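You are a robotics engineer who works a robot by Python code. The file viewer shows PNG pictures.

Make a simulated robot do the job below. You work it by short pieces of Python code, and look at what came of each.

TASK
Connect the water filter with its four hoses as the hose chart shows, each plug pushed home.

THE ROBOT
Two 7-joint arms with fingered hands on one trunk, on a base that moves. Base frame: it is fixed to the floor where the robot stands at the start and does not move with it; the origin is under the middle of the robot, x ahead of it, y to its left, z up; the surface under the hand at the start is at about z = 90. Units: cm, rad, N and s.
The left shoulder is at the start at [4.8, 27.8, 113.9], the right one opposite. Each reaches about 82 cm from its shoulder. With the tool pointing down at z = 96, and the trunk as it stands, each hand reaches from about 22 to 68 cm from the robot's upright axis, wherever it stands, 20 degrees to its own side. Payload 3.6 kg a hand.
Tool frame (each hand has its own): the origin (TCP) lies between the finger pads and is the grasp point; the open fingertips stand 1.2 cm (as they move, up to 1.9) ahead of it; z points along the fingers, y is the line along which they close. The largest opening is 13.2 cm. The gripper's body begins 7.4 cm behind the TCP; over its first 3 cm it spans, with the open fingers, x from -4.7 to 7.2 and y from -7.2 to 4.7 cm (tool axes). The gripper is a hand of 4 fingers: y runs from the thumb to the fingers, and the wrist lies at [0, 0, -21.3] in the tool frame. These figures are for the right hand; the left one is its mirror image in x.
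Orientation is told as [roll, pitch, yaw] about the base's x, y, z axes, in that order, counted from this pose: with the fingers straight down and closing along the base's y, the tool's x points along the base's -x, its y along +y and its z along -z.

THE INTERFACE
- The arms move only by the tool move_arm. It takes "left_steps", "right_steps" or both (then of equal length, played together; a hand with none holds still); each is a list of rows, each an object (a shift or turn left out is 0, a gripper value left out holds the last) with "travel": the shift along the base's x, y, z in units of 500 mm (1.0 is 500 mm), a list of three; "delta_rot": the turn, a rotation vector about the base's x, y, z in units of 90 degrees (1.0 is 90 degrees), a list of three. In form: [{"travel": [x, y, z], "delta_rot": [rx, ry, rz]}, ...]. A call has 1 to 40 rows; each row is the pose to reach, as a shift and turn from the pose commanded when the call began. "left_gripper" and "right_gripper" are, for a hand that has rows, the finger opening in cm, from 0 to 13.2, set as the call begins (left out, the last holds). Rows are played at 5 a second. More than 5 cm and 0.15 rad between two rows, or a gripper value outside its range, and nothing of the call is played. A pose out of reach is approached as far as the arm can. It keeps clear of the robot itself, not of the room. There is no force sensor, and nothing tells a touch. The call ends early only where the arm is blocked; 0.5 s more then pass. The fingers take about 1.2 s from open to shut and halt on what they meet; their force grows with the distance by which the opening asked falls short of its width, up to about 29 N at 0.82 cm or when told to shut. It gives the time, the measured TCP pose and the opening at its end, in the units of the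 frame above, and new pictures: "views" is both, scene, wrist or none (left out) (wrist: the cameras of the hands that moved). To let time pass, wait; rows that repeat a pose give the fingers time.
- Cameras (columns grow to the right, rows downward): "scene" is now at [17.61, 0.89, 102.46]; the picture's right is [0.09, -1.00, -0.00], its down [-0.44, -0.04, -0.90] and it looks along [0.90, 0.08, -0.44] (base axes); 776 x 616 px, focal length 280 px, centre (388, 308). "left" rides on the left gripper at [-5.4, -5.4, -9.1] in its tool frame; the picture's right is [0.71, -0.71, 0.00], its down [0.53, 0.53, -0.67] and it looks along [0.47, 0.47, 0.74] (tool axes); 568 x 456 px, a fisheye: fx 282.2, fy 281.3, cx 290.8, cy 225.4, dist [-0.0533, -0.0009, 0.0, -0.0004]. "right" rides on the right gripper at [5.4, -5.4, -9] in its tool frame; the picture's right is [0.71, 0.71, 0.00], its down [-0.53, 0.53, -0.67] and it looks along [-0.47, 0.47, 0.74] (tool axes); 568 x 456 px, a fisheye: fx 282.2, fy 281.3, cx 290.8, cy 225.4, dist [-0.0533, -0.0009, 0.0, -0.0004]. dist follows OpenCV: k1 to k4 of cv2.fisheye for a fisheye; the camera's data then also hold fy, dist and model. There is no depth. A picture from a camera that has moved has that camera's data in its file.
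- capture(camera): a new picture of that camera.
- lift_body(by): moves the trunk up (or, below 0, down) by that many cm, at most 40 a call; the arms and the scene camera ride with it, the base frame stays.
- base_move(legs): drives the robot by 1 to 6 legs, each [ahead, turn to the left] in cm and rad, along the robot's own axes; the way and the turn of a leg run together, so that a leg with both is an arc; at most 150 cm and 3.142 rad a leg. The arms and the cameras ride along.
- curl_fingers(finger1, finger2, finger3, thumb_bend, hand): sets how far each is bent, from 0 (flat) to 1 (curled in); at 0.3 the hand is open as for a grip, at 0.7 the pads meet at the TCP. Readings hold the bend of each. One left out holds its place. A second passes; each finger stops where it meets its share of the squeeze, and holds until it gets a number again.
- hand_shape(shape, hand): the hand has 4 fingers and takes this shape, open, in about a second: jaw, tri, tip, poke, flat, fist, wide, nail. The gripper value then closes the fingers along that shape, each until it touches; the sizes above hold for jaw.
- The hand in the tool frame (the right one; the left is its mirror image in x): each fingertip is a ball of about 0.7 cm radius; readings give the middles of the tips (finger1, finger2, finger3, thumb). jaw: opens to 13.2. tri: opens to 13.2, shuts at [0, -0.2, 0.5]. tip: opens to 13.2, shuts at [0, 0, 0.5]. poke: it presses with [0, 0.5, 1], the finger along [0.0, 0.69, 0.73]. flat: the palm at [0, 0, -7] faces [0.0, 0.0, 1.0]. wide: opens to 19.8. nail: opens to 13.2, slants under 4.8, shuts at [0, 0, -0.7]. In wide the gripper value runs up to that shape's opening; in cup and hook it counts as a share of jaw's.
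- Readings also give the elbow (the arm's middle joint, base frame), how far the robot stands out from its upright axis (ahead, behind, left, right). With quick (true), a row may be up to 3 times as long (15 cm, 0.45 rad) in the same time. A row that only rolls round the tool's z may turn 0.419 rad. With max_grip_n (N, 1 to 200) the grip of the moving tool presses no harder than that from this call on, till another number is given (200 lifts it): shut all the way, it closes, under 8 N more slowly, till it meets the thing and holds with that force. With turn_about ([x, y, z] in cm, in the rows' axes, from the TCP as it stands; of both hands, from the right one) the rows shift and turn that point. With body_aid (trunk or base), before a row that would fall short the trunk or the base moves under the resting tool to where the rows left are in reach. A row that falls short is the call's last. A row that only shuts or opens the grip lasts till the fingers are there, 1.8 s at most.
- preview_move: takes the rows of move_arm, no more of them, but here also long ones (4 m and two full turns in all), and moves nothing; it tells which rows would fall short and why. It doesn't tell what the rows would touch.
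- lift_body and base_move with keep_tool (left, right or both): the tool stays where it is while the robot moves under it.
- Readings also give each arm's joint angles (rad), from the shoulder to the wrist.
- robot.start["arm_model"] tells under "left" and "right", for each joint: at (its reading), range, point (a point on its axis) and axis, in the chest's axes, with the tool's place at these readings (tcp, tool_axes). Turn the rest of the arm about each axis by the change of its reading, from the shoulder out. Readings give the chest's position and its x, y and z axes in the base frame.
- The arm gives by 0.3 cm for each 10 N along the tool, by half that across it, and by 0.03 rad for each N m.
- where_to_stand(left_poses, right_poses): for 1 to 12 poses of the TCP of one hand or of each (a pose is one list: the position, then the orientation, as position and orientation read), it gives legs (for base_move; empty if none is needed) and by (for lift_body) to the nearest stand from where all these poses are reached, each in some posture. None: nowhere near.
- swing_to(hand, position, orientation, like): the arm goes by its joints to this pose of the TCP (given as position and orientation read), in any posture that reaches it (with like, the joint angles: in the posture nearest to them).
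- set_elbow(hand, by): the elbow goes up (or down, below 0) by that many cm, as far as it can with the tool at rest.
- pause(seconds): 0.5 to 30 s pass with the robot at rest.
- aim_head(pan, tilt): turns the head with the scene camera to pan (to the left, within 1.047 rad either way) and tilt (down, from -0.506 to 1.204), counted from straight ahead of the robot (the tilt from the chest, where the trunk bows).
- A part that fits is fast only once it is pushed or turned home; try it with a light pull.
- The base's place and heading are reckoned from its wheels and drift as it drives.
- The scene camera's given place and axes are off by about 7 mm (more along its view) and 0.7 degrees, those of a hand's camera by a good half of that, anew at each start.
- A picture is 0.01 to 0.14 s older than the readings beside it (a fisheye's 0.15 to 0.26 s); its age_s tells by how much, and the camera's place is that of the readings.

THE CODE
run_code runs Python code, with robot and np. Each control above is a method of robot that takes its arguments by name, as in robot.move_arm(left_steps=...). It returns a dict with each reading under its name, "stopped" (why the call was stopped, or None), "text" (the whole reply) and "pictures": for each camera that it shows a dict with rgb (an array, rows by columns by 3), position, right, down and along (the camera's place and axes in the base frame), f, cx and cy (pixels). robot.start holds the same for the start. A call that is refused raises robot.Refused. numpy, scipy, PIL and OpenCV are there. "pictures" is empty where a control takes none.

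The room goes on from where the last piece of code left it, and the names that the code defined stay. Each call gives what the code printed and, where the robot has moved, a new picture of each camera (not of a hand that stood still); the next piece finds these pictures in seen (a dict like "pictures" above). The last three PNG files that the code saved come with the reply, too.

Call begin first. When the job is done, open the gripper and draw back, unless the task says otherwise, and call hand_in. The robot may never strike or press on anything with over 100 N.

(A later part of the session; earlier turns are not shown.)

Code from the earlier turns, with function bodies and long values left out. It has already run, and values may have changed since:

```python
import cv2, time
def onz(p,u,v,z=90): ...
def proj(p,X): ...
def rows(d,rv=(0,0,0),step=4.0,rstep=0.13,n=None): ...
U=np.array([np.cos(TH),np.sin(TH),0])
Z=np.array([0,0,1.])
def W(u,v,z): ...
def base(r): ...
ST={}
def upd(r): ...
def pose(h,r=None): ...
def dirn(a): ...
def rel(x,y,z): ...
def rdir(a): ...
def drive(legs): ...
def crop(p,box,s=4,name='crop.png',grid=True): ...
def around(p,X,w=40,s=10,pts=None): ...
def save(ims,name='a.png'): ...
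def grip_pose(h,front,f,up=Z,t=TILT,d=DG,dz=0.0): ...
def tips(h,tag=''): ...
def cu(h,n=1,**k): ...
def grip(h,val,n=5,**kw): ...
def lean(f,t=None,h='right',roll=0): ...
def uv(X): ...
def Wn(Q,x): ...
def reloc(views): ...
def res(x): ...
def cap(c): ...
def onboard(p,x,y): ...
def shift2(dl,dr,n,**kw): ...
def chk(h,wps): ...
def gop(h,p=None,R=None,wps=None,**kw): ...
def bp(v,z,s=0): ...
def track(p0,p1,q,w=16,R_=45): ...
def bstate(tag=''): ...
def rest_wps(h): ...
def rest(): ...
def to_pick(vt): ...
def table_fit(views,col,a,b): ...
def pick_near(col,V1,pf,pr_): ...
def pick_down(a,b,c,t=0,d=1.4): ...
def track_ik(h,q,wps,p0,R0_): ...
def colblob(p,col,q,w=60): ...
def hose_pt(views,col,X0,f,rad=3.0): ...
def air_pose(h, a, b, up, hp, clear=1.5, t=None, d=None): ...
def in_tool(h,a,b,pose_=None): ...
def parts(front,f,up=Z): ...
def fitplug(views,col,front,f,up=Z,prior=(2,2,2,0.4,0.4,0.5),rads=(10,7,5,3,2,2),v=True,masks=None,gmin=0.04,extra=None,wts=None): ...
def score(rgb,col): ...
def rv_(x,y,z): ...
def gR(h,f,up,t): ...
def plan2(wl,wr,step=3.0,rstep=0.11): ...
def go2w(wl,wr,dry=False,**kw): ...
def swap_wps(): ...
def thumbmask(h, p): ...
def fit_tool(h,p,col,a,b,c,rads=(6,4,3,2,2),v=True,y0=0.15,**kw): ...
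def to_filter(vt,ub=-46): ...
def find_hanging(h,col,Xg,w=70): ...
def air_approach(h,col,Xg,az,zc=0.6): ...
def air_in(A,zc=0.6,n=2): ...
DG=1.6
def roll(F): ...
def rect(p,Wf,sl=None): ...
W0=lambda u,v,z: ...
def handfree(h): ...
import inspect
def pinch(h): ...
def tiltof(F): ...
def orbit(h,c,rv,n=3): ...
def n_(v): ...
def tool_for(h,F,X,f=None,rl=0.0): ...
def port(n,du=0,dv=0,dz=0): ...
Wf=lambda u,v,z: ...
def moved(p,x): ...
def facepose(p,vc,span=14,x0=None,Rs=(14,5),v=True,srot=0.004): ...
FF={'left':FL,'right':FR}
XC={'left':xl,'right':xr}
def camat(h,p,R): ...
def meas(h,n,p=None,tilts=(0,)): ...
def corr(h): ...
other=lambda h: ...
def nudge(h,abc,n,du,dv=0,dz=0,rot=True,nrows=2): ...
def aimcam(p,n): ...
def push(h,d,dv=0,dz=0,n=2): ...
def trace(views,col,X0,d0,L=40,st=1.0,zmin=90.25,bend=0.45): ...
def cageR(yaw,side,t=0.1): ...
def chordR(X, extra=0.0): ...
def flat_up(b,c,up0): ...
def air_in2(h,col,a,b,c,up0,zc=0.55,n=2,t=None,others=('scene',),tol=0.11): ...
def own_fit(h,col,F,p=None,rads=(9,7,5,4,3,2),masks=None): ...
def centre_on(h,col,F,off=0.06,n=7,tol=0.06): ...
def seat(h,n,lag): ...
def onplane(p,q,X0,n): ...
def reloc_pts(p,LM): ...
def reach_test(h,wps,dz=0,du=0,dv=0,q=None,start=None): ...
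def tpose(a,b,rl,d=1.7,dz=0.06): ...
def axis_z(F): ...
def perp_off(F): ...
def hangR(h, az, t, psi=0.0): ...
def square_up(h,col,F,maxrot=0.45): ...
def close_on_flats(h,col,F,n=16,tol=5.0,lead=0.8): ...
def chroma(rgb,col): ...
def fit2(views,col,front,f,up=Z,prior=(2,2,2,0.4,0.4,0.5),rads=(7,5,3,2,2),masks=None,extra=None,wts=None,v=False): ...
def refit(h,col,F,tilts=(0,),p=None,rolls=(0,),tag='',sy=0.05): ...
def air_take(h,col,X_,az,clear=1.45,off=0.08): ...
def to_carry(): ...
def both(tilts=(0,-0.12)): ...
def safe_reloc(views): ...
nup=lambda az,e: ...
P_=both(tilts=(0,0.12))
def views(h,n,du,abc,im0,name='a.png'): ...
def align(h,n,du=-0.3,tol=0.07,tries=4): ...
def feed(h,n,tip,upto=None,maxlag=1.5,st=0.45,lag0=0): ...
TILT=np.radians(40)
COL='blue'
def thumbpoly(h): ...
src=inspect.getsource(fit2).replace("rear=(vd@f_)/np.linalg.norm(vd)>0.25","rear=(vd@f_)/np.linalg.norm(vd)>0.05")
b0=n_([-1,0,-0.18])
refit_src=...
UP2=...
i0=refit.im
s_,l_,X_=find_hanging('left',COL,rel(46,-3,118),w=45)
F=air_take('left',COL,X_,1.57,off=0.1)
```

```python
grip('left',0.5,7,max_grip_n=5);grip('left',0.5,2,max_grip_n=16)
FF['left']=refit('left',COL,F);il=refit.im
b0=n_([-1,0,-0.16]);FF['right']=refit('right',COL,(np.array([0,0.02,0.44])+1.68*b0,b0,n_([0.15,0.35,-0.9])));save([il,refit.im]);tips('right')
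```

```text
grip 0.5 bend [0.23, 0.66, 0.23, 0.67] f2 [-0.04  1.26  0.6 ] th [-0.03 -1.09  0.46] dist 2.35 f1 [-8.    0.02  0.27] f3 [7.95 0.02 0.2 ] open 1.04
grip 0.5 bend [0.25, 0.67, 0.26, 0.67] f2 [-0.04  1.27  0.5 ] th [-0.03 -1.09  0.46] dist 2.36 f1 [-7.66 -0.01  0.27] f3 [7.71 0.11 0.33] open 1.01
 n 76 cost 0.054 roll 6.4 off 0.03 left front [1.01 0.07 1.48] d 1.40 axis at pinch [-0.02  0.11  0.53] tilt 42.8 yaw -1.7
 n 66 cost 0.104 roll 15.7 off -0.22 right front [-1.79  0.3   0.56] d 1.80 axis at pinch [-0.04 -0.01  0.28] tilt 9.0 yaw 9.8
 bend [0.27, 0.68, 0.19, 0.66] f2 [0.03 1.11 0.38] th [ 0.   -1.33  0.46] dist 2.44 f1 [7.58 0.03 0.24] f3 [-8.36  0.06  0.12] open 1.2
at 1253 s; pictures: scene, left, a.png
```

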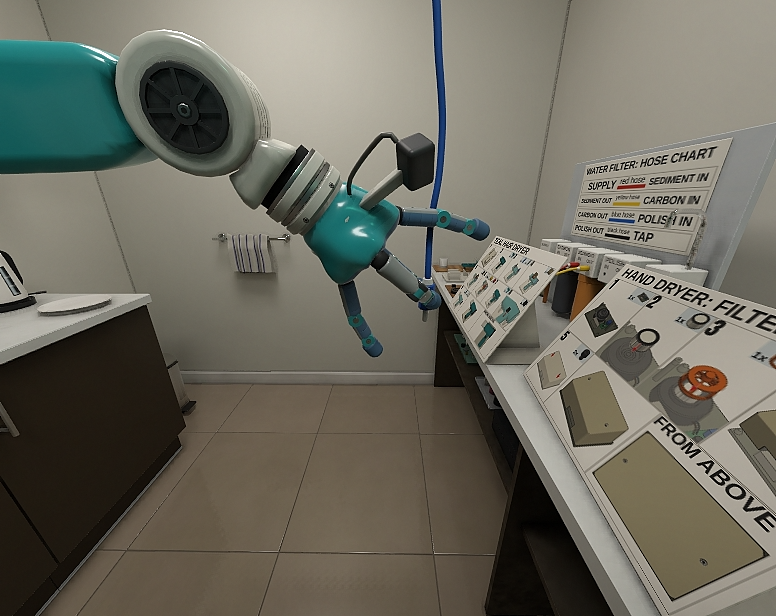

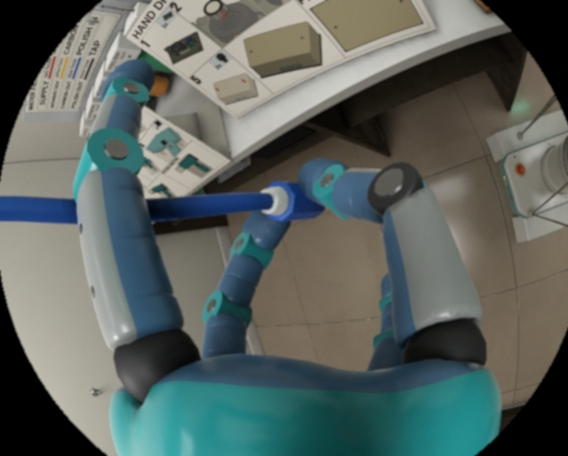

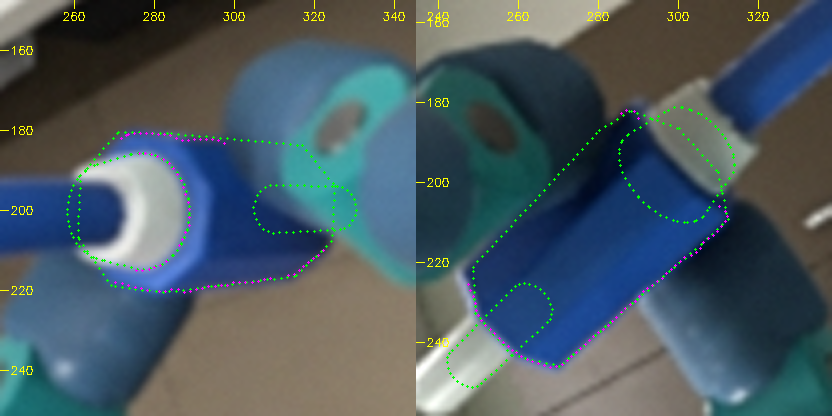

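```python
s_=cap('scene');print('counter',uv(onz(s_,183,452,0)),uv(onz(s_,60,558,0)))
assert uv(onz(s_,183,452,0))[0]<-95
wl=[(rel(46,1,121),gR('left',rv_(0.05,0.2,-1),rv_(0,1,0.2),TILT)),(rel(46,7,125),gR('left',rv_(0.35,0.45,-0.8),rv_(0.1,0.85,0.5),TILT)),(rel(48,11,134),gR('left',rv_(0.65,0.65,-0.2),rv_(0.1,0.4,0.9),TILT)),(rel(51,14,143),gR('left',rv_(0.83,0.42,0.4),Z,TILT))]
wr=[(rel(45,-4,157),hangR('right',0.5,-0.15,0.15)),(rel(46,-8,153),lean(rdir(0.25),1.1)),(rel(47,-12,149),lean(rdir(-0.1),0.7)),(rel(48,-14,146),lean(rdir(-0.45),0.3))]
go2w(wl,wr,step=3.5,rstep=0.13)
def to_filter2(vt,ub=-50):
    u,v,h=base(ST);L=vt-1.5-v;k=25;ang=float(np.clip((u-ub)/(L-k),0,0.4))
    drive([[k,1.571+ang-h],[(L-2*k)/np.cos(ang),0],[k,-ang]])
    drive([[0,-base(ST)[2]-0.02]]);u,v,h=base(ST)
    if abs(u-ub)>2.5: drive([[ub-u,-h]])
to_filter2(99)
P_=both(tilts=(0,-0.12));safe_reloc([P_['right'],P_['left']])
```

```text
counter [-136.4   131.64   -0.  ] [-149.83   82.69    0.  ]
left uvz [-36.92  48.42 143.05] rpy [-0.   1.1 -1.1] q [ 2.12  0.75 -1.56  1.91  1.13 -1.78  0.38] elb [-55.97  25.93 157.84] stop None
right uvz [ -8.99  45.46 146.05] rpy [-0.   -0.3   1.13] q [ 2.09  0.81 -1.34  1.42  1.84 -1.81 -0.06] elb [ 12.54  26.23 157.81] stop None
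base None [-51.64  96.99   1.57]
base None [-50.93 103.76  -0.05]
 n 55 cost 0.027 roll 0.2 off 0.09 left front [1.22 0.11 1.46] d 1.54 axis at pinch [-0.05  0.16  0.58] tilt 34.7 yaw -1.8
 n 79 cost 0.057 roll -19.4 off -0.06 right front [-1.77  0.01  0.02] d 1.83 axis at pinch [0.01 0.07 0.44] tilt -13.3 yaw -1.8
reloc [96, 100] inl 17 med 1.38 shift [ 6.34 10.53 -0.8 ] turn -0.3754
Traceback (most recent call last):
  File "code184", line 12, in <module>
    P_=both(tilts=(0,-0.12));safe_reloc([P_['right'],P_['left']])
                             ~~~~~~~~~~^^^^^^^^^^^^^^^^^^^^^^^^^^
  File "code165", line 14, in safe_reloc
    if np.linalg.norm(x[:3])>2.5 or abs(x[3])>0.035: setframe(o,th);raise RuntimeError('reloc doubtful')
                                                                    ^^^^^^^^^^^^^^^^^^^^^^^^^^^^^^^^^^^^
RuntimeError: reloc doubtful
at 1270 s; pictures: scene, right, left, a.png
```

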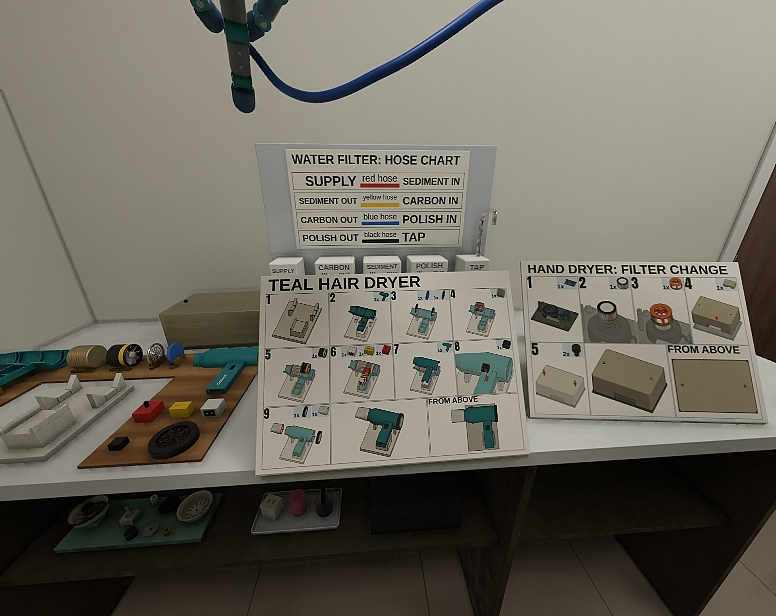

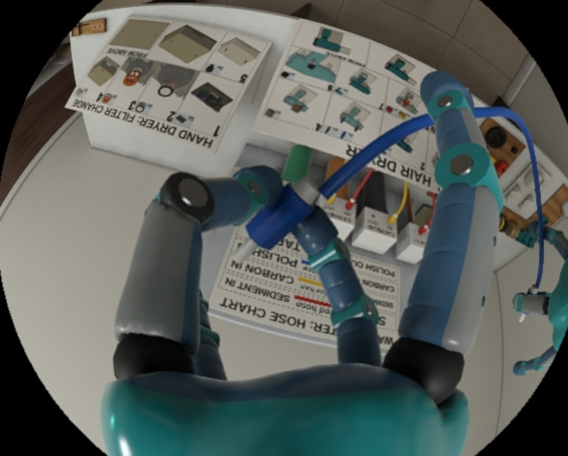

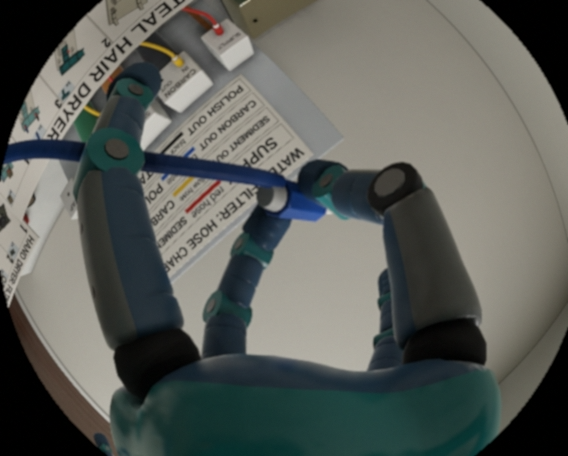

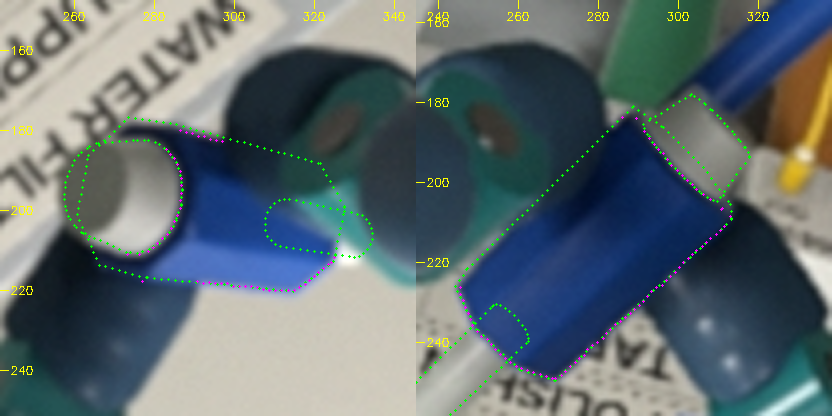

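```python
s_,pl,pr=cap('scene'),cap('left'),cap('right')
g=lambda p:np.clip(p['rgb']*1.5,0,255).astype(np.uint8)
save([crop(g(pl),(230,150,330,230),6,None),crop(g(pr),(500,265,560,325),8,None),crop(g(s_),(215,10,295,90),6,None)])
```

```text
at 1271 s; pictures: a.png
```

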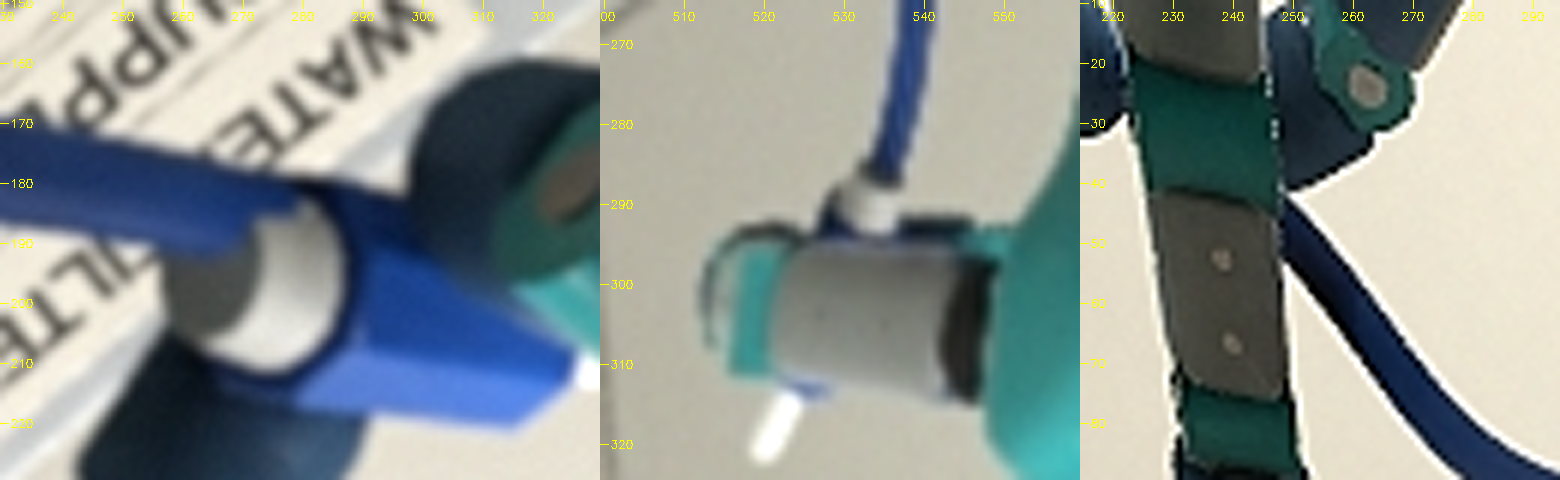

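```python
upd(robot.pause(seconds=0.5));p1=cap('left');upd(robot.pause(seconds=0.5));p2=cap('left');pr=cap('right')
save([crop(g(p1),(230,150,330,230),5,None),crop(g(p2),(230,150,330,230),5,None),crop(g(pr),(250,160,350,240),5,None)])
s_=cap('scene');print([ (n,proj(s_,W(*X)).round(1)) for n,X in (('b1TL',(23.5,71.9,116.5)),('b2TL',(15.3,119.7,116.6)),('b2TR',(15.8,77.7,116.6)))])
```

```text
[('b1TL', array([524.9, 261. ])), ('b2TL', array([272.2, 273.6])), ('b2TR', array([515.1, 269.4]))]
at 1272 s; pictures: scene, a.png
```

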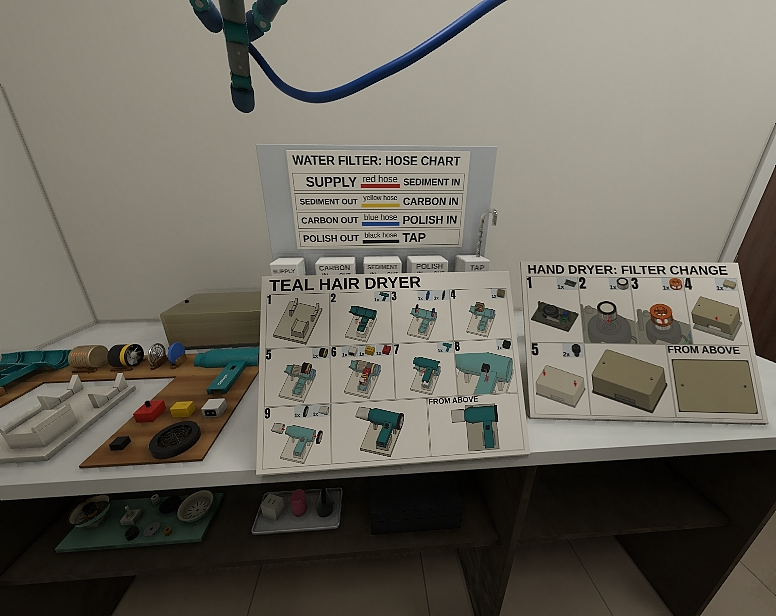

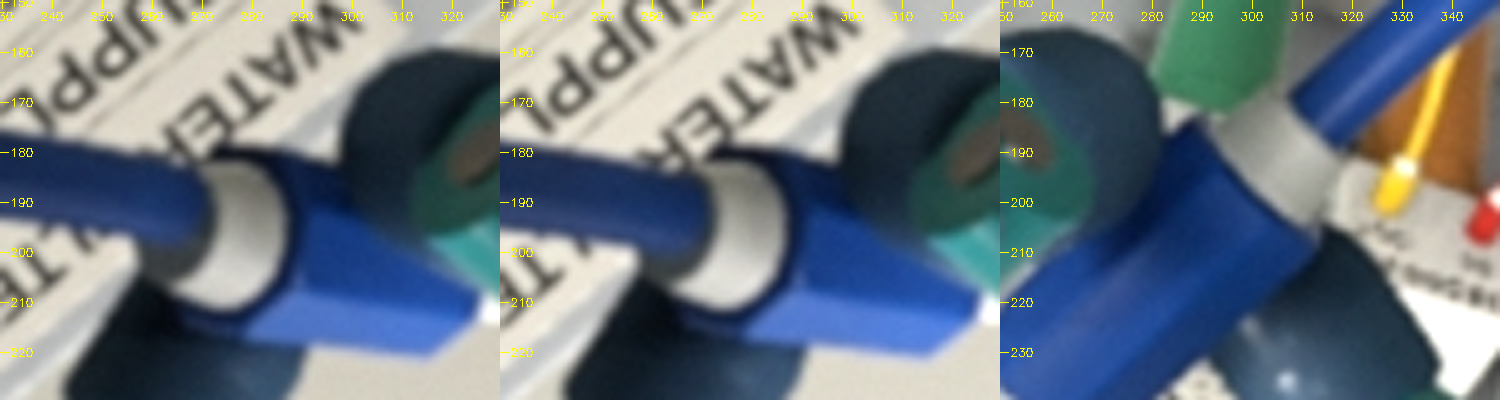

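```python
reloc_pts(s_,[((23.5,71.9,116.5),(520.5,262.5)),((15.3,119.7,116.6),(261.5,276.5)),((15.8,77.7,116.6),(509,271)),((0.3,119.7,90.3),(257,474)),((0.6,77.7,90.3),(529,454))]);print(base(ST))
def swap_down():
    wl=[(rel(49,12,147),gR('left',rv_(0.8,0.4,0.55),Z,0.6)),(rel(49,7,152),gR('left',rv_(0.55,0,0.83),Z,0.6)),(rel(50,2,157),hangR('left',-0.5,0.45,0.15)),(rel(51,1,158),hangR('left',-0.5,0.85,0.15))]
    wr=[(rel(47,-16,135),gR('right',rv_(0.4,-1,0),Z,0.0)),(rel(46,-12,124),gR('right',rv_(0.1,-.7,-.7),rv_(0,-.7,.7),0.0)),(rel(47,-5,120.5),gR('right',rv_(0,-0.25,-1),rv_(0,-1,0),0.0)),(rel(49,-2,119.6),gR('right',rv_(-0.1,-0.08,-1),rv_(0,-1,0),0.0))]
    go2w(wl,wr,step=3.5,rstep=0.13)
    grip('right',3.4,4)
    p,R=pose('right')
    p_,R_=grip_pose('right',rel(50,-12,119.5),-Z,rdir(-1.57),t=TILT,d=DG)
    gop('right',wps=[(p-6*R[:,2],R),(p_,R_)],step=3,rstep=0.13);upd(robot.pause(seconds=1.0))
swap_down()
FF['left']=refit('left',COL,FF['left'],tilts=(0,0.1));il=refit.im
s_,l_,X_=find_hanging('right',COL,rel(54,0,118),w=25)
print([(X_-rel(0,0,0))@rdir(0),(X_-rel(0,0,0))@rdir(1.5708),X_[2]])
save([cv2.resize(il,(400,400)),around(s_,X_,50,4),around(l_,X_,50,4)])
```

```text
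shift [-0.11  1.66  0.    0.02] res [-1.8 -1.3  1.4 -1.3  0.1 -1.3 -0.8 -0.1  0.7  0.8]
(np.float64(-50.824482941539245), np.float64(103.45581869395335), np.float64(-0.07251836543070594))
left uvz [  0.11 100.62 158.03] rpy [-2.94  0.71 -0.27] q [ 2.06  0.69 -1.86  1.9  -0.57 -1.57  0.61] elb [-17.39 133.73 155.35] stop None
right uvz [ -2.17  97.77 119.61] rpy [-0.92  1.44 -2.56] q [ 0.81  0.67 -0.85  1.48  2.47 -0.79  0.22] elb [-26.81  59.69 122.15] stop None
grip 3.4 bend [0.06, 0.6, 0.11, 0.59] f2 [-0.07  2.24  0.45] th [-0.03 -2.4   0.52] dist 4.64 f1 [ 9.63  0.05 -0.91] f3 [-9.07  0.   -0.45] open 3.57
right uvz [ -1.66  87.56 121.58] rpy [ 0.01  0.87 -1.64] q [ 1.12  0.98 -0.99  1.61  2.09 -1.02  0.64] elb [-26.14  53.89 134.12] stop None
 n 20 cost 0.024 roll 3.2 off 0.07 left front [1.23 0.1  1.44] d 1.55 axis at pinch [-0.04  0.16  0.56] tilt 34.8 yaw -2.1
Traceback (most recent call last):
  File "code187", line 11, in <module>
    FF['left']=refit('left',COL,FF['left'],tilts=(0,0.1));il=refit.im
               ~~~~~^^^^^^^^^^^^^^^^^^^^^^^^^^^^^^^^^^^^^
RuntimeError: plug not seen
at 1282 s; pictures: scene, right, left
```

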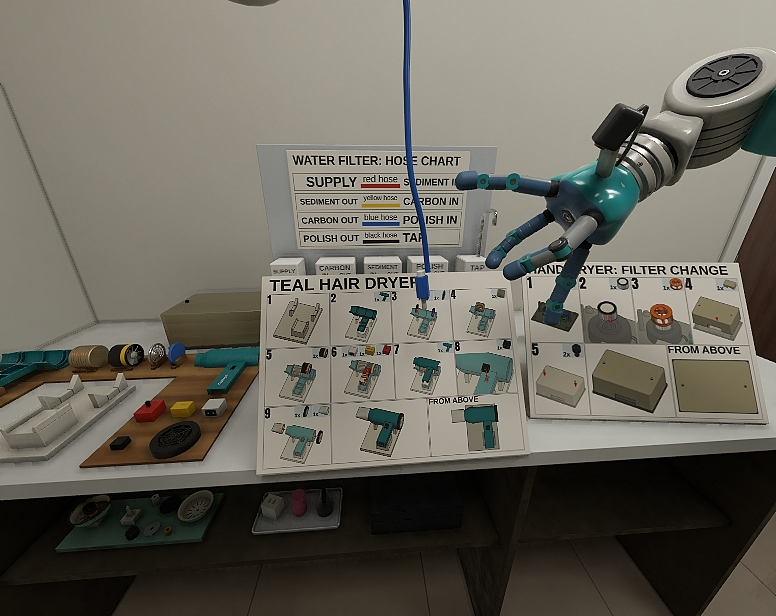

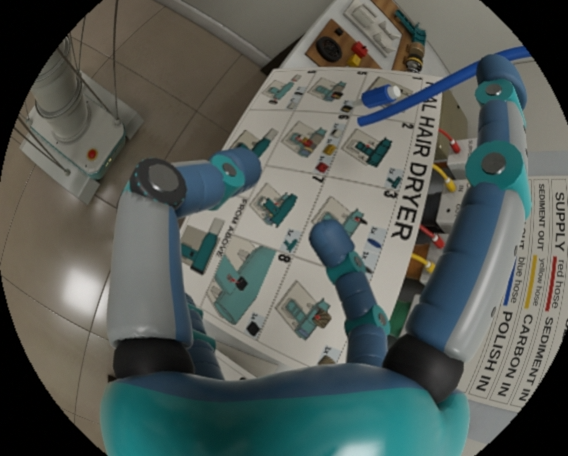

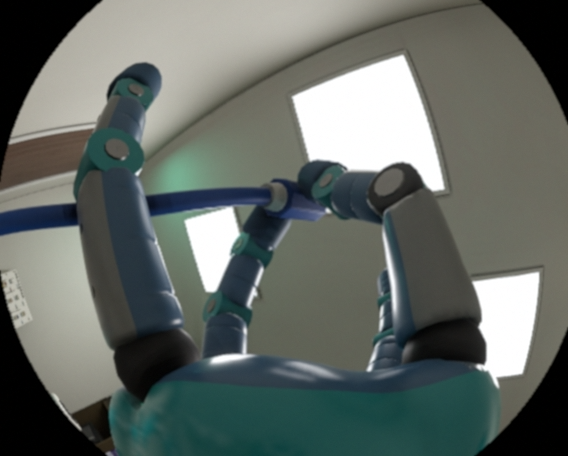

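```python
prev=None
for i in range(8):
    upd(robot.pause(seconds=0.7));s_=cap('scene');q,_=colblob(s_,COL,(405,288),w=28);print(q)
    if prev is not None and np.linalg.norm(q-prev)<0.6 and i>1: break
    prev=q
s_,l_,X_=find_hanging('right',COL,rel(54,-2,118),w=22)
print([(X_-rel(0,0,0))@rdir(0),(X_-rel(0,0,0))@rdir(1.5708),X_[2]])
save([crop(g(cap('left')),(235,150,335,250),4,None),around(s_,X_,50,4),around(l_,X_,50,4)])
```

```text
[387.97 286.68]
[387.97 286.68]
[387.97 286.68]
[np.float64(53.22160437761747), np.float64(0.20084400414050366), np.float64(117.94185357933765)]
at 1288 s; pictures: scene, a.png
```

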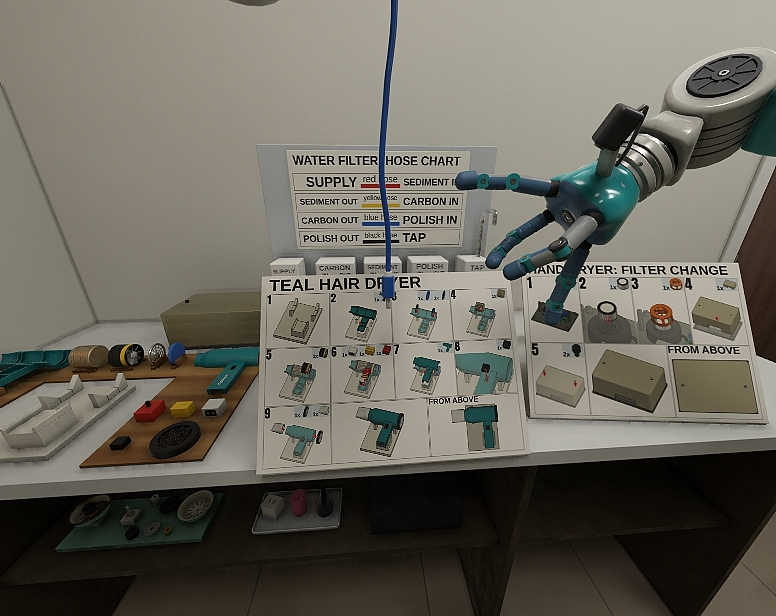

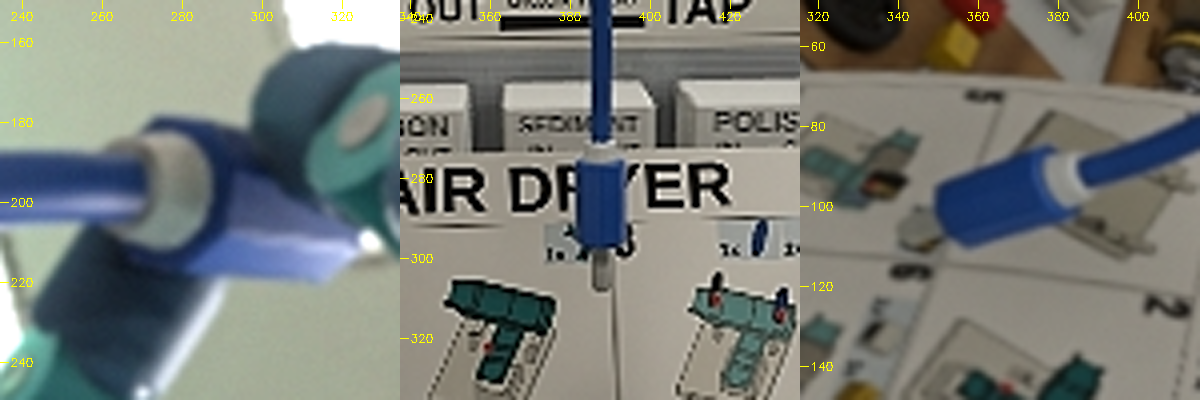

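```python
hose_pt_old=hose_pt
def hose_pt(views,col,X0,f,rad=3.0):
    c=X0+(10.5-3.15)*f;P=trace(views,col,c,-f,L=6,zmin=0);d=n_(P[-1]-P[2]);return P[-1]+1.35*d
F=air_take('right',COL,X_,-1.57,off=0.1)
```

```text
fit n [32 62] med 0.13 collar -0.03 dx [-0.06  0.1   0.2   0.   -0.03 -0.22]
hose offset -0.69 at 8.8, yaw 0.242
fit n [32 92] med 0.11 collar -0.18 dx [ 0.28  0.18  0.03  0.02  0.02 -0.1 ]
fit n [33 92] med 0.11 collar -0.18 dx [0.27 0.18 0.03 0.02 0.01 0.29]
hose offset -0.48 at 8.9, yaw 0.218
roll 4.2 turn -0.074
up 0.27 along 0.35 y 0.17 roll -0.8 n 111
up 0.16 along 0.05 y 0.14 roll 0.3 n 113
up 0.08 along 0.01 y 0.04 roll 0.0 n 114
up 0.07 along 0.03 y 0.05 roll 1.3 n 115
up -0.02 along -0.03 y -0.00 roll 1.0 n 115
at 1297 s; pictures: scene, right, a.png
```

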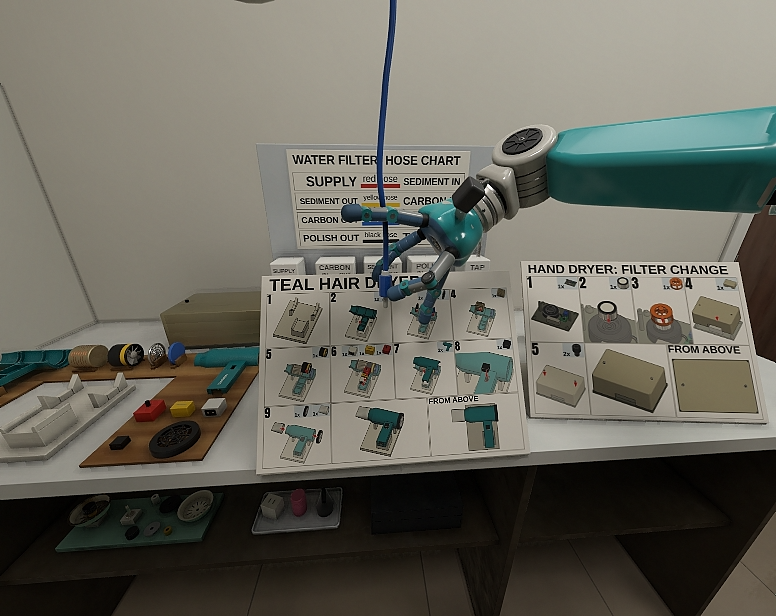

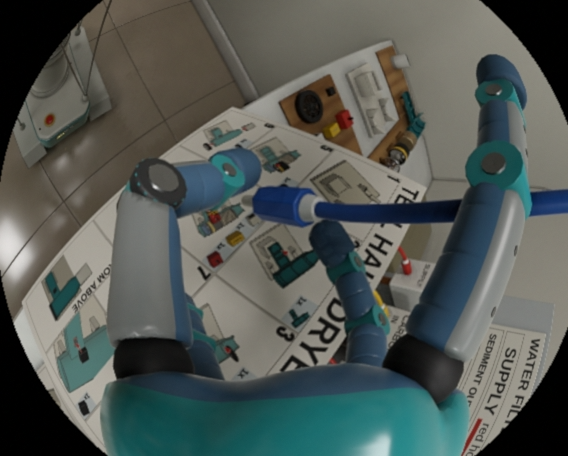

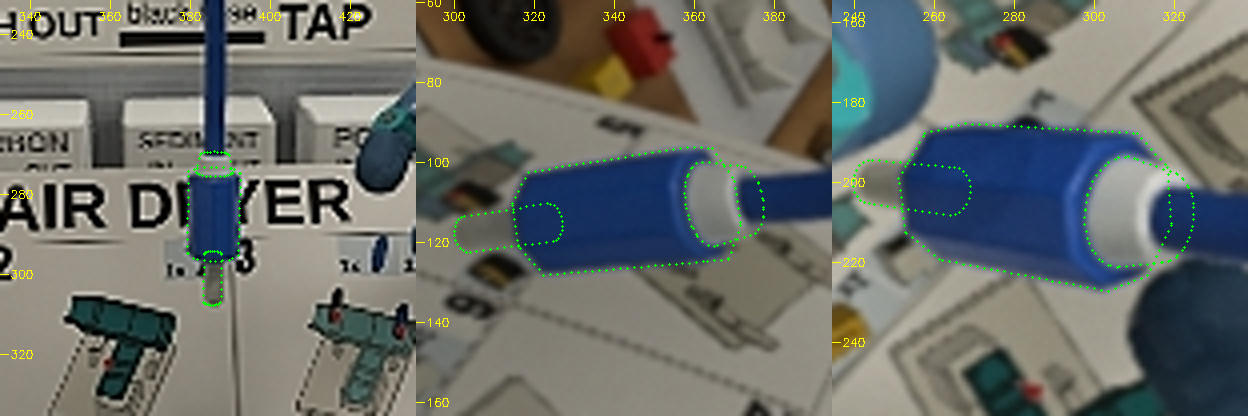

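```python
chroma_src=inspect.getsource(chroma).replace("s=(b-np.maximum(r,g))/(b+8);return np.clip((s-0.3)/0.22,0,1)","s=((b-g)-0.6*np.abs(g-r))/(b+8);return np.clip((s-0.12)/0.2,0,1)");exec(chroma_src)
grip('right',0.5,7,max_grip_n=5)
t,R=pose('right');orbit('right',pinch('right'),np.cross(R@n_(F[1]*[1,0,1]),R@F[1])*0.4,n=1)
grip('right',0.5,2,max_grip_n=16)
b0=n_(F[1]*[1,0.4,1]);FF['right']=refit('right',COL,(np.array([0,0.12,0.55])+1.6*b0,b0,F[2]));ir=refit.im
FF['left']=refit('left',COL,FF['left']);save([ir,refit.im])
assert -0.1<perp_off(FF['right'])<0.17
for i in range(4):
    upd(robot.move_arm(right_steps=rows([0,0,-0.25]-1.0*rdir(0),n=1)));upd(robot.pause(seconds=0.5))
    print('span %.2f'%np.linalg.norm(pinch('left')-pinch('right')))
    FF['left']=refit('left',COL,FF['left'],tilts=(0.04,));il=refit.im
    if tiltof(FF['left'])>43 or np.linalg.norm(pinch('left')-pinch('right'))>40.7: break
FF['right']=refit('right',COL,FF['right']);save([il,ir,refit.im])
```

```text
grip 0.5 bend [0.22, 0.67, 0.15, 0.65] f2 [0.02 1.11 0.42] th [-0.03 -1.29  0.5 ] dist 2.40 f1 [ 8.06 -0.08  0.17] f3 [-8.6  -0.01 -0.13] open 1.38
grip 0.5 bend [0.25, 0.68, 0.19, 0.66] f2 [-0.09  1.19  0.46] th [-0.05 -1.23  0.41] dist 2.42 f1 [ 7.66 -0.02  0.29] f3 [-8.19 -0.04  0.1 ] open 1.39
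 n 79 cost 0.080 roll 1.5 off -0.01 right front [-1.12 -0.12  1.4 ] d 1.44 axis at pinch [-0.02  0.1   0.5 ] tilt 38.9 yaw -8.6
 n 64 cost 0.043 roll -1.1 off 0.09 left front [1.23 0.1  1.53] d 1.60 axis at pinch [-0.05  0.17  0.58] tilt 36.8 yaw -2.5
span 40.32
 n 63 cost 0.049 roll 0.5 off 0.08 left front [1.21 0.11 1.53] d 1.58 axis at pinch [-0.04  0.17  0.57] tilt 37.3 yaw -2.3
span 40.59
 n 66 cost 0.038 roll 2.8 off 0.05 left front [1.13 0.13 1.5 ] d 1.51 axis at pinch [-0.03  0.16  0.54] tilt 39.5 yaw -1.2
span 40.84
 n 53 cost 0.067 roll 0.4 off 0.08 left front [1.13 0.08 1.64] d 1.59 axis at pinch [-0.05  0.17  0.57] tilt 42.3 yaw -3.2
 n 81 cost 0.081 roll 2.1 off -0.01 right front [-1.13 -0.12  1.36] d 1.43 axis at pinch [-0.02  0.1   0.5 ] tilt 37.8 yaw -8.9
at 1305 s; pictures: scene, right, a.png
```

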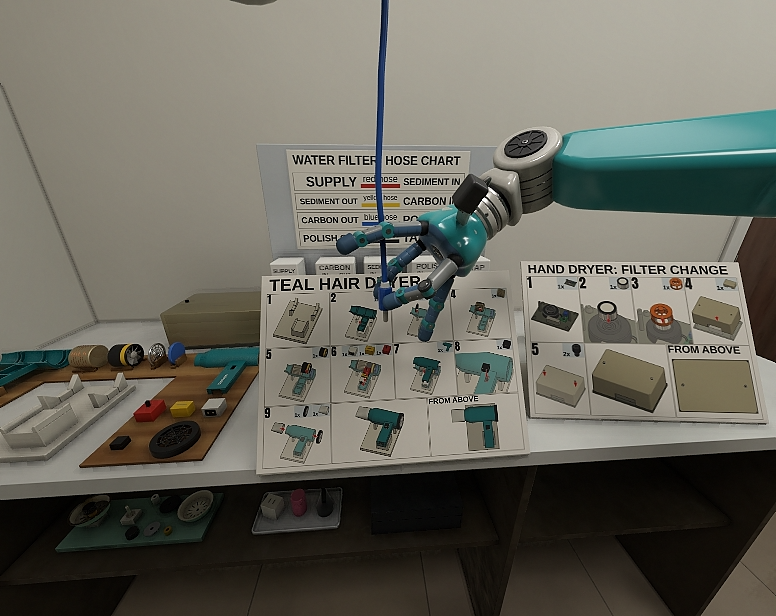

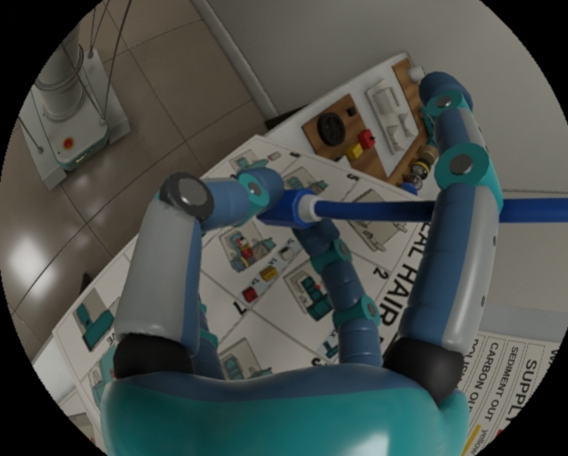

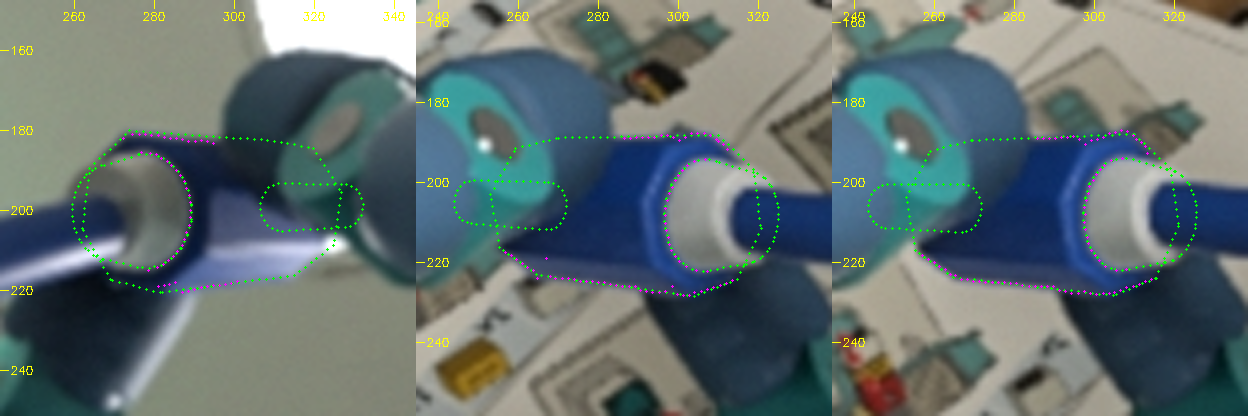

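```python
def to_carry():
    T_=np.radians(39)
    wl=[(rel(51,5,156),gR('left',rv_(0.15,0.0,0.97),rv_(-1,0.2,0.2),T_)),(rel(51,8,153),gR('left',rv_(0.35,0.1,0.9),rv_(-1,0,0.4),T_)),(rel(51,10,149),gR('left',rv_(0.5,0.2,0.85),Z,T_)),(rel(51,11,146),gR('left',rv_(0.55,0.2,0.8),Z,T_))]
    wr=[(rel(49,-3,120),gR('right',rv_(0.05,-0.2,-1),rv_(0,-1,0.2),T_)),(rel(48,-6,122),gR('right',rv_(0.35,-0.45,-0.8),rv_(0.1,-0.85,0.5),T_)),(rel(49,-9,126),gR('right',rv_(0.65,-0.6,-0.3),rv_(0.1,-0.4,0.9),T_)),(rel(52,-11,130),gR('right',rv_(0.9,-0.35,0.15),Z,T_))]
    upd(robot.move_arm(left_steps=rows([0,0,0],n=1),right_steps=rows([0,0,0.8],n=1),left_gripper=0.5,right_gripper=0.5,max_grip_n=18))
    go2w(wl,wr,step=3.5,rstep=0.13)
to_carry()
u,v,h=base(ST);drive([[(-25.5-u)*0.5,0],[(-25.5-u)*0.5,-h]])
P_=both(tilts=(0,))
s_=cap('scene');x=facepose(s_,98,span=26,Rs=(30,12,5),srot=0.02);print(base(ST))
```

```text
left uvz [  0.87 111.   145.98] rpy [3.08 1.51 0.21] q [ 2.24  0.61 -1.83  2.05  0.72 -1.89  0.61] elb [-20.37 129.91 159.78] stop None
right uvz [  0.27  88.65 129.99] rpy [-0.01 -0.84 -0.43] q [ 1.95  0.69 -1.64  1.9   1.16 -1.55  0.44] elb [-21.01  68.84 152.85] stop None
base None [-24.82 102.59  -0.  ]
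 n 74 cost 0.048 roll 0.3 off 0.06 left front [1.13 0.13 1.51] d 1.51 axis at pinch [-0.04  0.17  0.55] tilt 39.3 yaw -1.6
 n 75 cost 0.071 roll -2.0 off -0.04 right front [-1.17 -0.02  1.23] d 1.38 axis at pinch [-0.03  0.08  0.47] tilt 33.8 yaw -4.1
face n 245 inl 245 med 0.11 shift uvz [0.097, -0.075, 0.058] rot [-0.0011, 0.0011, 0.0031]
(np.float64(-24.82099879592122), np.float64(102.59250398390161), np.float64(-0.0035183654307059387))
at 1314 s; pictures: scene, right, left, a.png
```

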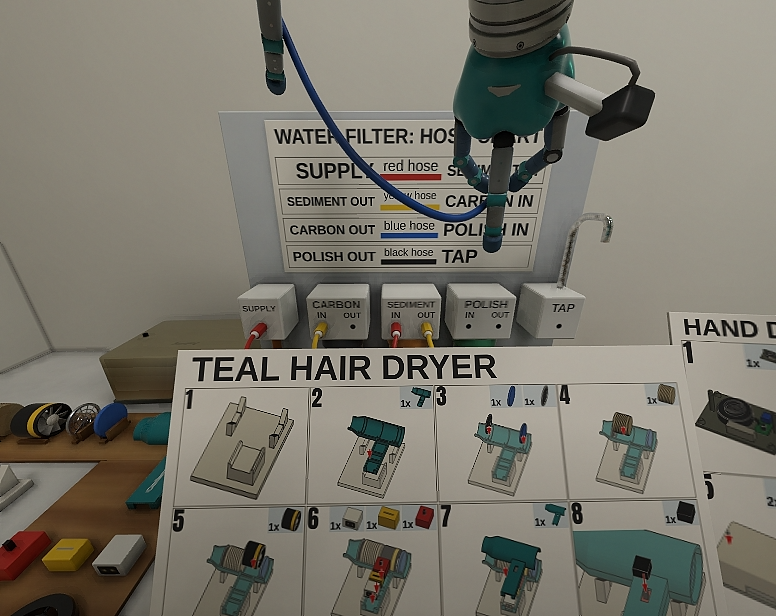

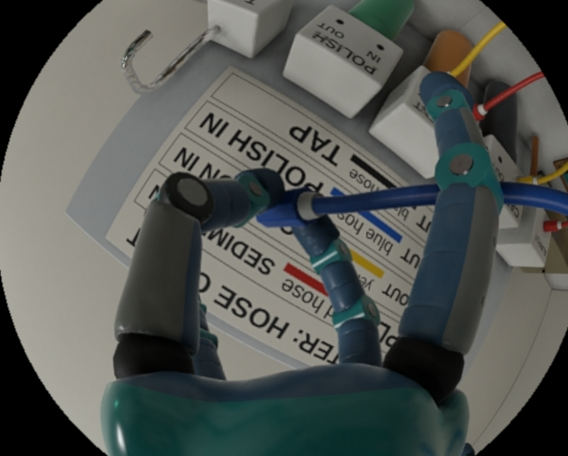

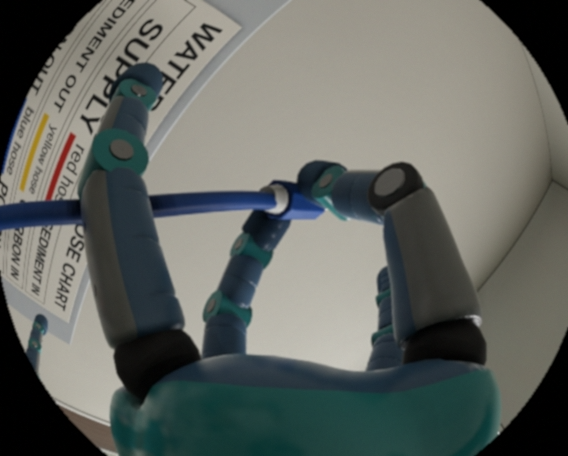

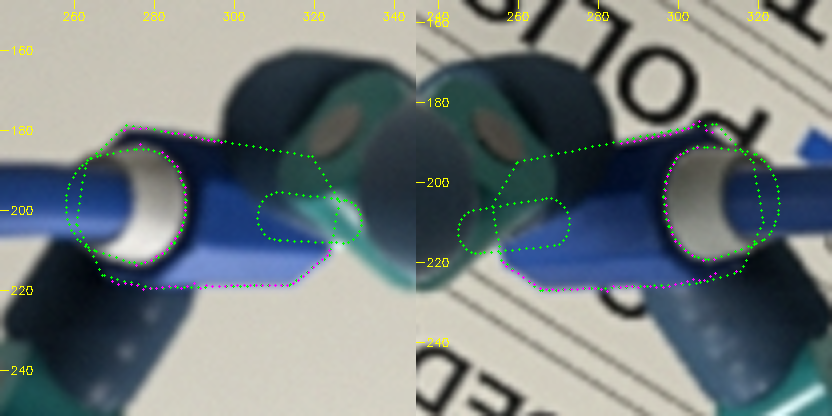

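```python
XC['scene']=x;XC['right']=np.zeros(6);XC['left']=np.zeros(6)
cu('right',1,finger1=0,finger3=0)
wl=[tool_for('left',FF['left'],port('carOUT',-5,1,24),nup(0.2,0.65)),tool_for('left',FF['left'],port('carOUT',-4.5,0,17),nup(0.1,0.5)),tool_for('left',FF['left'],port('carOUT',-4,0,14),nup(0.1,0.45))]
wr=[tool_for('right',FF['right'],port('polIN',-3.5,-1.5,9),nup(-0.2,0.15)),tool_for('right',FF['right'],port('polIN',-2.9,0,3),nup(-0.05,0.05)),tool_for('right',FF['right'],port('polIN',-2.6,0,0))]
go2w(wl,wr,step=3)
upd(robot.pause(seconds=0.5))
a,b,c,tip=align('right','polIN',tries=4);ir=refit.im
save([ir])
assert np.hypot(tip[1],tip[2])<0.11 and tiltof(FF['right'])>27
a,b,c,tip,lag=feed('right','polIN',tip)
ir=refit.im;FF['left']=refit('left',COL,FF['left']);save([refit.im,ir])
```

```text
{'finger1': 0, 'finger3': 0} bend [0.0, 0.68, 0.13, 0.66] f2 [-0.09  1.19  0.46] th [-0.02 -1.04  0.36] dist 2.23 f1 [ 9.78 -0.06 -1.05] f3 [-8.88 -0.04 -0.3 ] open 8.51
left uvz [ 28.3  107.88 123.85] rpy [-0.03  1.13  3.19] q [ 1.91  0.48 -1.88  1.94  0.67 -1.46  0.64] elb [  8.9  130.14 149.78] stop None
right uvz [ 29.73  90.03 110.37] rpy [ 0.01 -0.59  0.07] q [ 1.59  0.72 -1.79  1.77  0.94 -0.98  0.05] elb [  8.87  65.41 142.1 ] stop None
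   n 76 cost 0.032 roll 1.7 off 0.03 right front [-1.31  0.06  1.32] d 1.53 axis at pinch [0.   0.17 0.53] tilt 31.0 yaw -4.1
face n 89 inl 86 med 0.38 shift uvz [0.096, -0.108, 0.029] rot [-0.0036, -0.001, -0.0011]
=> right polIN stem tip du,dv,dz [-0.744, 0.024, 0.073] yaw 0.1 pitch 2.6 clock 1318.3
   n 74 cost 0.047 roll 2.2 off 0.02 right front [-1.3   0.06  1.28] d 1.51 axis at pinch [0.   0.15 0.52] tilt 30.3 yaw -3.6
face n 80 inl 77 med 0.38 shift uvz [0.186, -0.058, -0.058] rot [-0.002, -0.0005, -0.0003]
=> right polIN stem tip du,dv,dz [-0.286, -0.073, -0.028] yaw 0.4 pitch 0.7 clock 1319.6
   n 74 cost 0.055 roll 1.9 off 0.01 right front [-1.29  0.06  1.26] d 1.49 axis at pinch [-0.    0.15  0.51] tilt 30.1 yaw -3.6
face n 82 inl 79 med 0.33 shift uvz [0.313, -0.028, -0.074] rot [-0.0017, -0.0004, -0.0022]
=> right polIN stem tip du,dv,dz [-0.397, 0.023, 0.06] yaw 0.5 pitch 0.8 clock 1321.3
   n 77 cost 0.054 roll 2.1 off -0.00 right front [-1.29  0.04  1.19] d 1.46 axis at pinch [-0.01  0.14  0.5 ] tilt 28.2 yaw -3.9
face n 72 inl 69 med 0.33 shift uvz [0.156, -0.043, -0.095] rot [-0.0012, -0.0002, -0.0007]
=> right polIN stem tip du,dv,dz [0.189, -0.035, 0.166] yaw 0.3 pitch 2.7 clock 1322.5
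   cmd 0.25 lag 0.06
   n 79 cost 0.062 roll 1.8 off -0.03 right front [-1.22  0.02  1.07] d 1.34 axis at pinch [-0.02  0.14  0.48] tilt 26.4 yaw -5.2
face n 71 inl 69 med 0.38 shift uvz [0.134, -0.079, -0.015] rot [-0.0008, -0.0001, -0.0004]
=> right polIN stem tip du,dv,dz [0.18, -0.032, 0.173] yaw -1.2 pitch 4.6 clock 1324.0
   cmd 0.70 lag 0.52
NOT GOING
 n 76 cost 0.035 roll 0.5 off 0.07 left front [1.12 0.12 1.49] d 1.49 axis at pinch [-0.04  0.16  0.56] tilt 38.8 yaw -1.6
at 1324 s; pictures: scene, right, left, a.png
```

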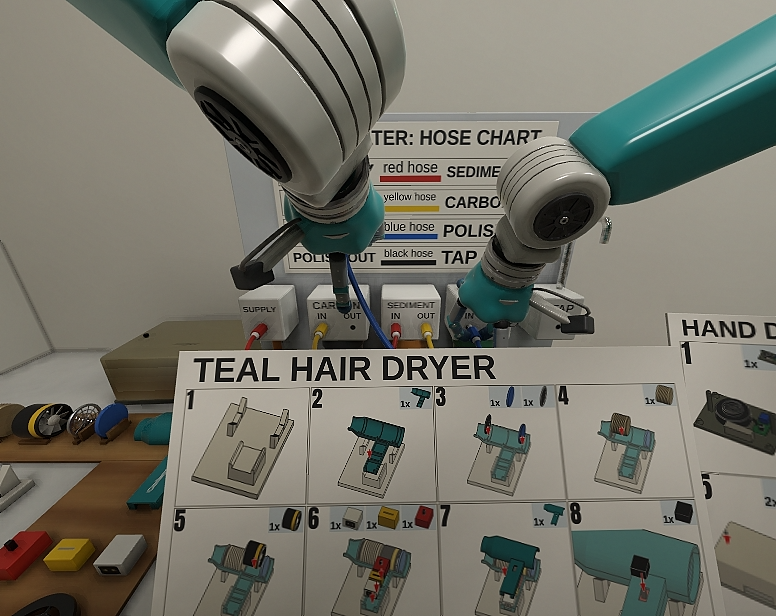

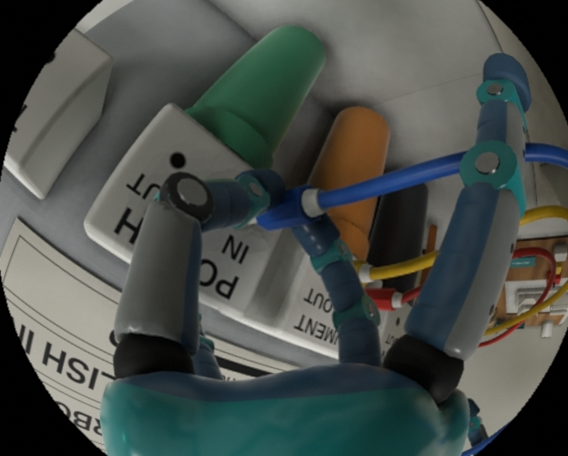

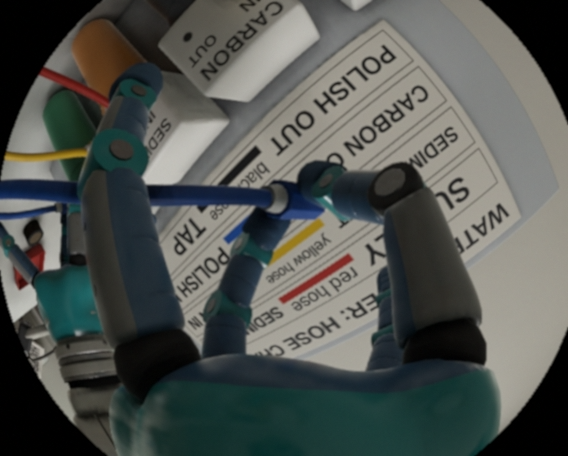

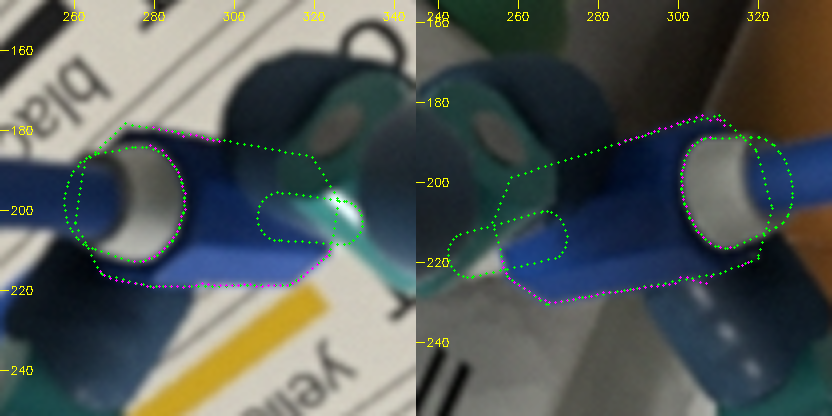

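```python
upd(robot.move_arm(left_steps=rows([0,0,5.0],n=3),right_steps=rows(-1.15*U,n=3)));upd(robot.pause(seconds=0.5))
a,b,c,tip=align('right','polIN',du=-0.15,tol=0.06,tries=5);ir=refit.im
save([ir])
assert np.hypot(tip[1],tip[2])<0.09 and tiltof(FF['right'])>22
a,b,c,tip,lag=feed('right','polIN',tip,upto=0.6)
ir=refit.im;FF['left']=refit('left',COL,FF['left']);save([refit.im,ir])
```

```text
n 75 cost 0.050 roll 2.3 off 0.01 right front [-1.29  0.07  1.29] d 1.50 axis at pinch [-0.    0.17  0.52] tilt 30.9 yaw -4.1
face n 78 inl 74 med 0.38 shift uvz [0.23, -0.008, 0.078] rot [-0.0025, -0.0006, -0.0027]
=> right polIN stem tip du,dv,dz [-0.345, 0.057, -0.138] yaw -0.1 pitch 0.3 clock 1325.6
   n 75 cost 0.060 roll 1.7 off 0.00 right front [-1.27  0.05  1.26] d 1.47 axis at pinch [-0.01  0.16  0.51] tilt 30.9 yaw -4.0
face n 77 inl 73 med 0.34 shift uvz [0.201, -0.066, 0.086] rot [-0.0025, -0.0006, -0.0007]
=> right polIN stem tip du,dv,dz [-0.156, -0.055, -0.02] yaw 0.1 pitch 0.3 clock 1326.6
   n 76 cost 0.054 roll 6.4 off 0.02 right front [-1.3   0.04  1.28] d 1.51 axis at pinch [-0.    0.16  0.52] tilt 30.3 yaw -4.8
face n 75 inl 71 med 0.32 shift uvz [0.242, -0.186, 0.007] rot [-0.003, -0.0009, -0.0006]
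=> right polIN stem tip du,dv,dz [0.231, -0.126, -0.008] yaw -0.8 pitch 0.8 clock 1327.8
   cmd 0.25 lag 0.02
   n 75 cost 0.069 roll 0.6 off 0.01 right front [-1.23  0.07  1.35] d 1.49 axis at pinch [-0.    0.18  0.52] tilt 34.3 yaw -4.0
face n 67 inl 65 med 0.33 shift uvz [0.202, -0.134, -0.036] rot [-0.0039, -0.0012, -0.0005]
=> right polIN stem tip du,dv,dz [0.649, 0.137, -0.093] yaw 0.1 pitch -3.1 clock 1329.0
   cmd 0.70 lag 0.05
 n 72 cost 0.049 roll 0.5 off 0.07 left front [1.14 0.13 1.47] d 1.49 axis at pinch [-0.04  0.18  0.55] tilt 37.8 yaw -1.6
at 1329 s; pictures: scene, right, left, a.png
```

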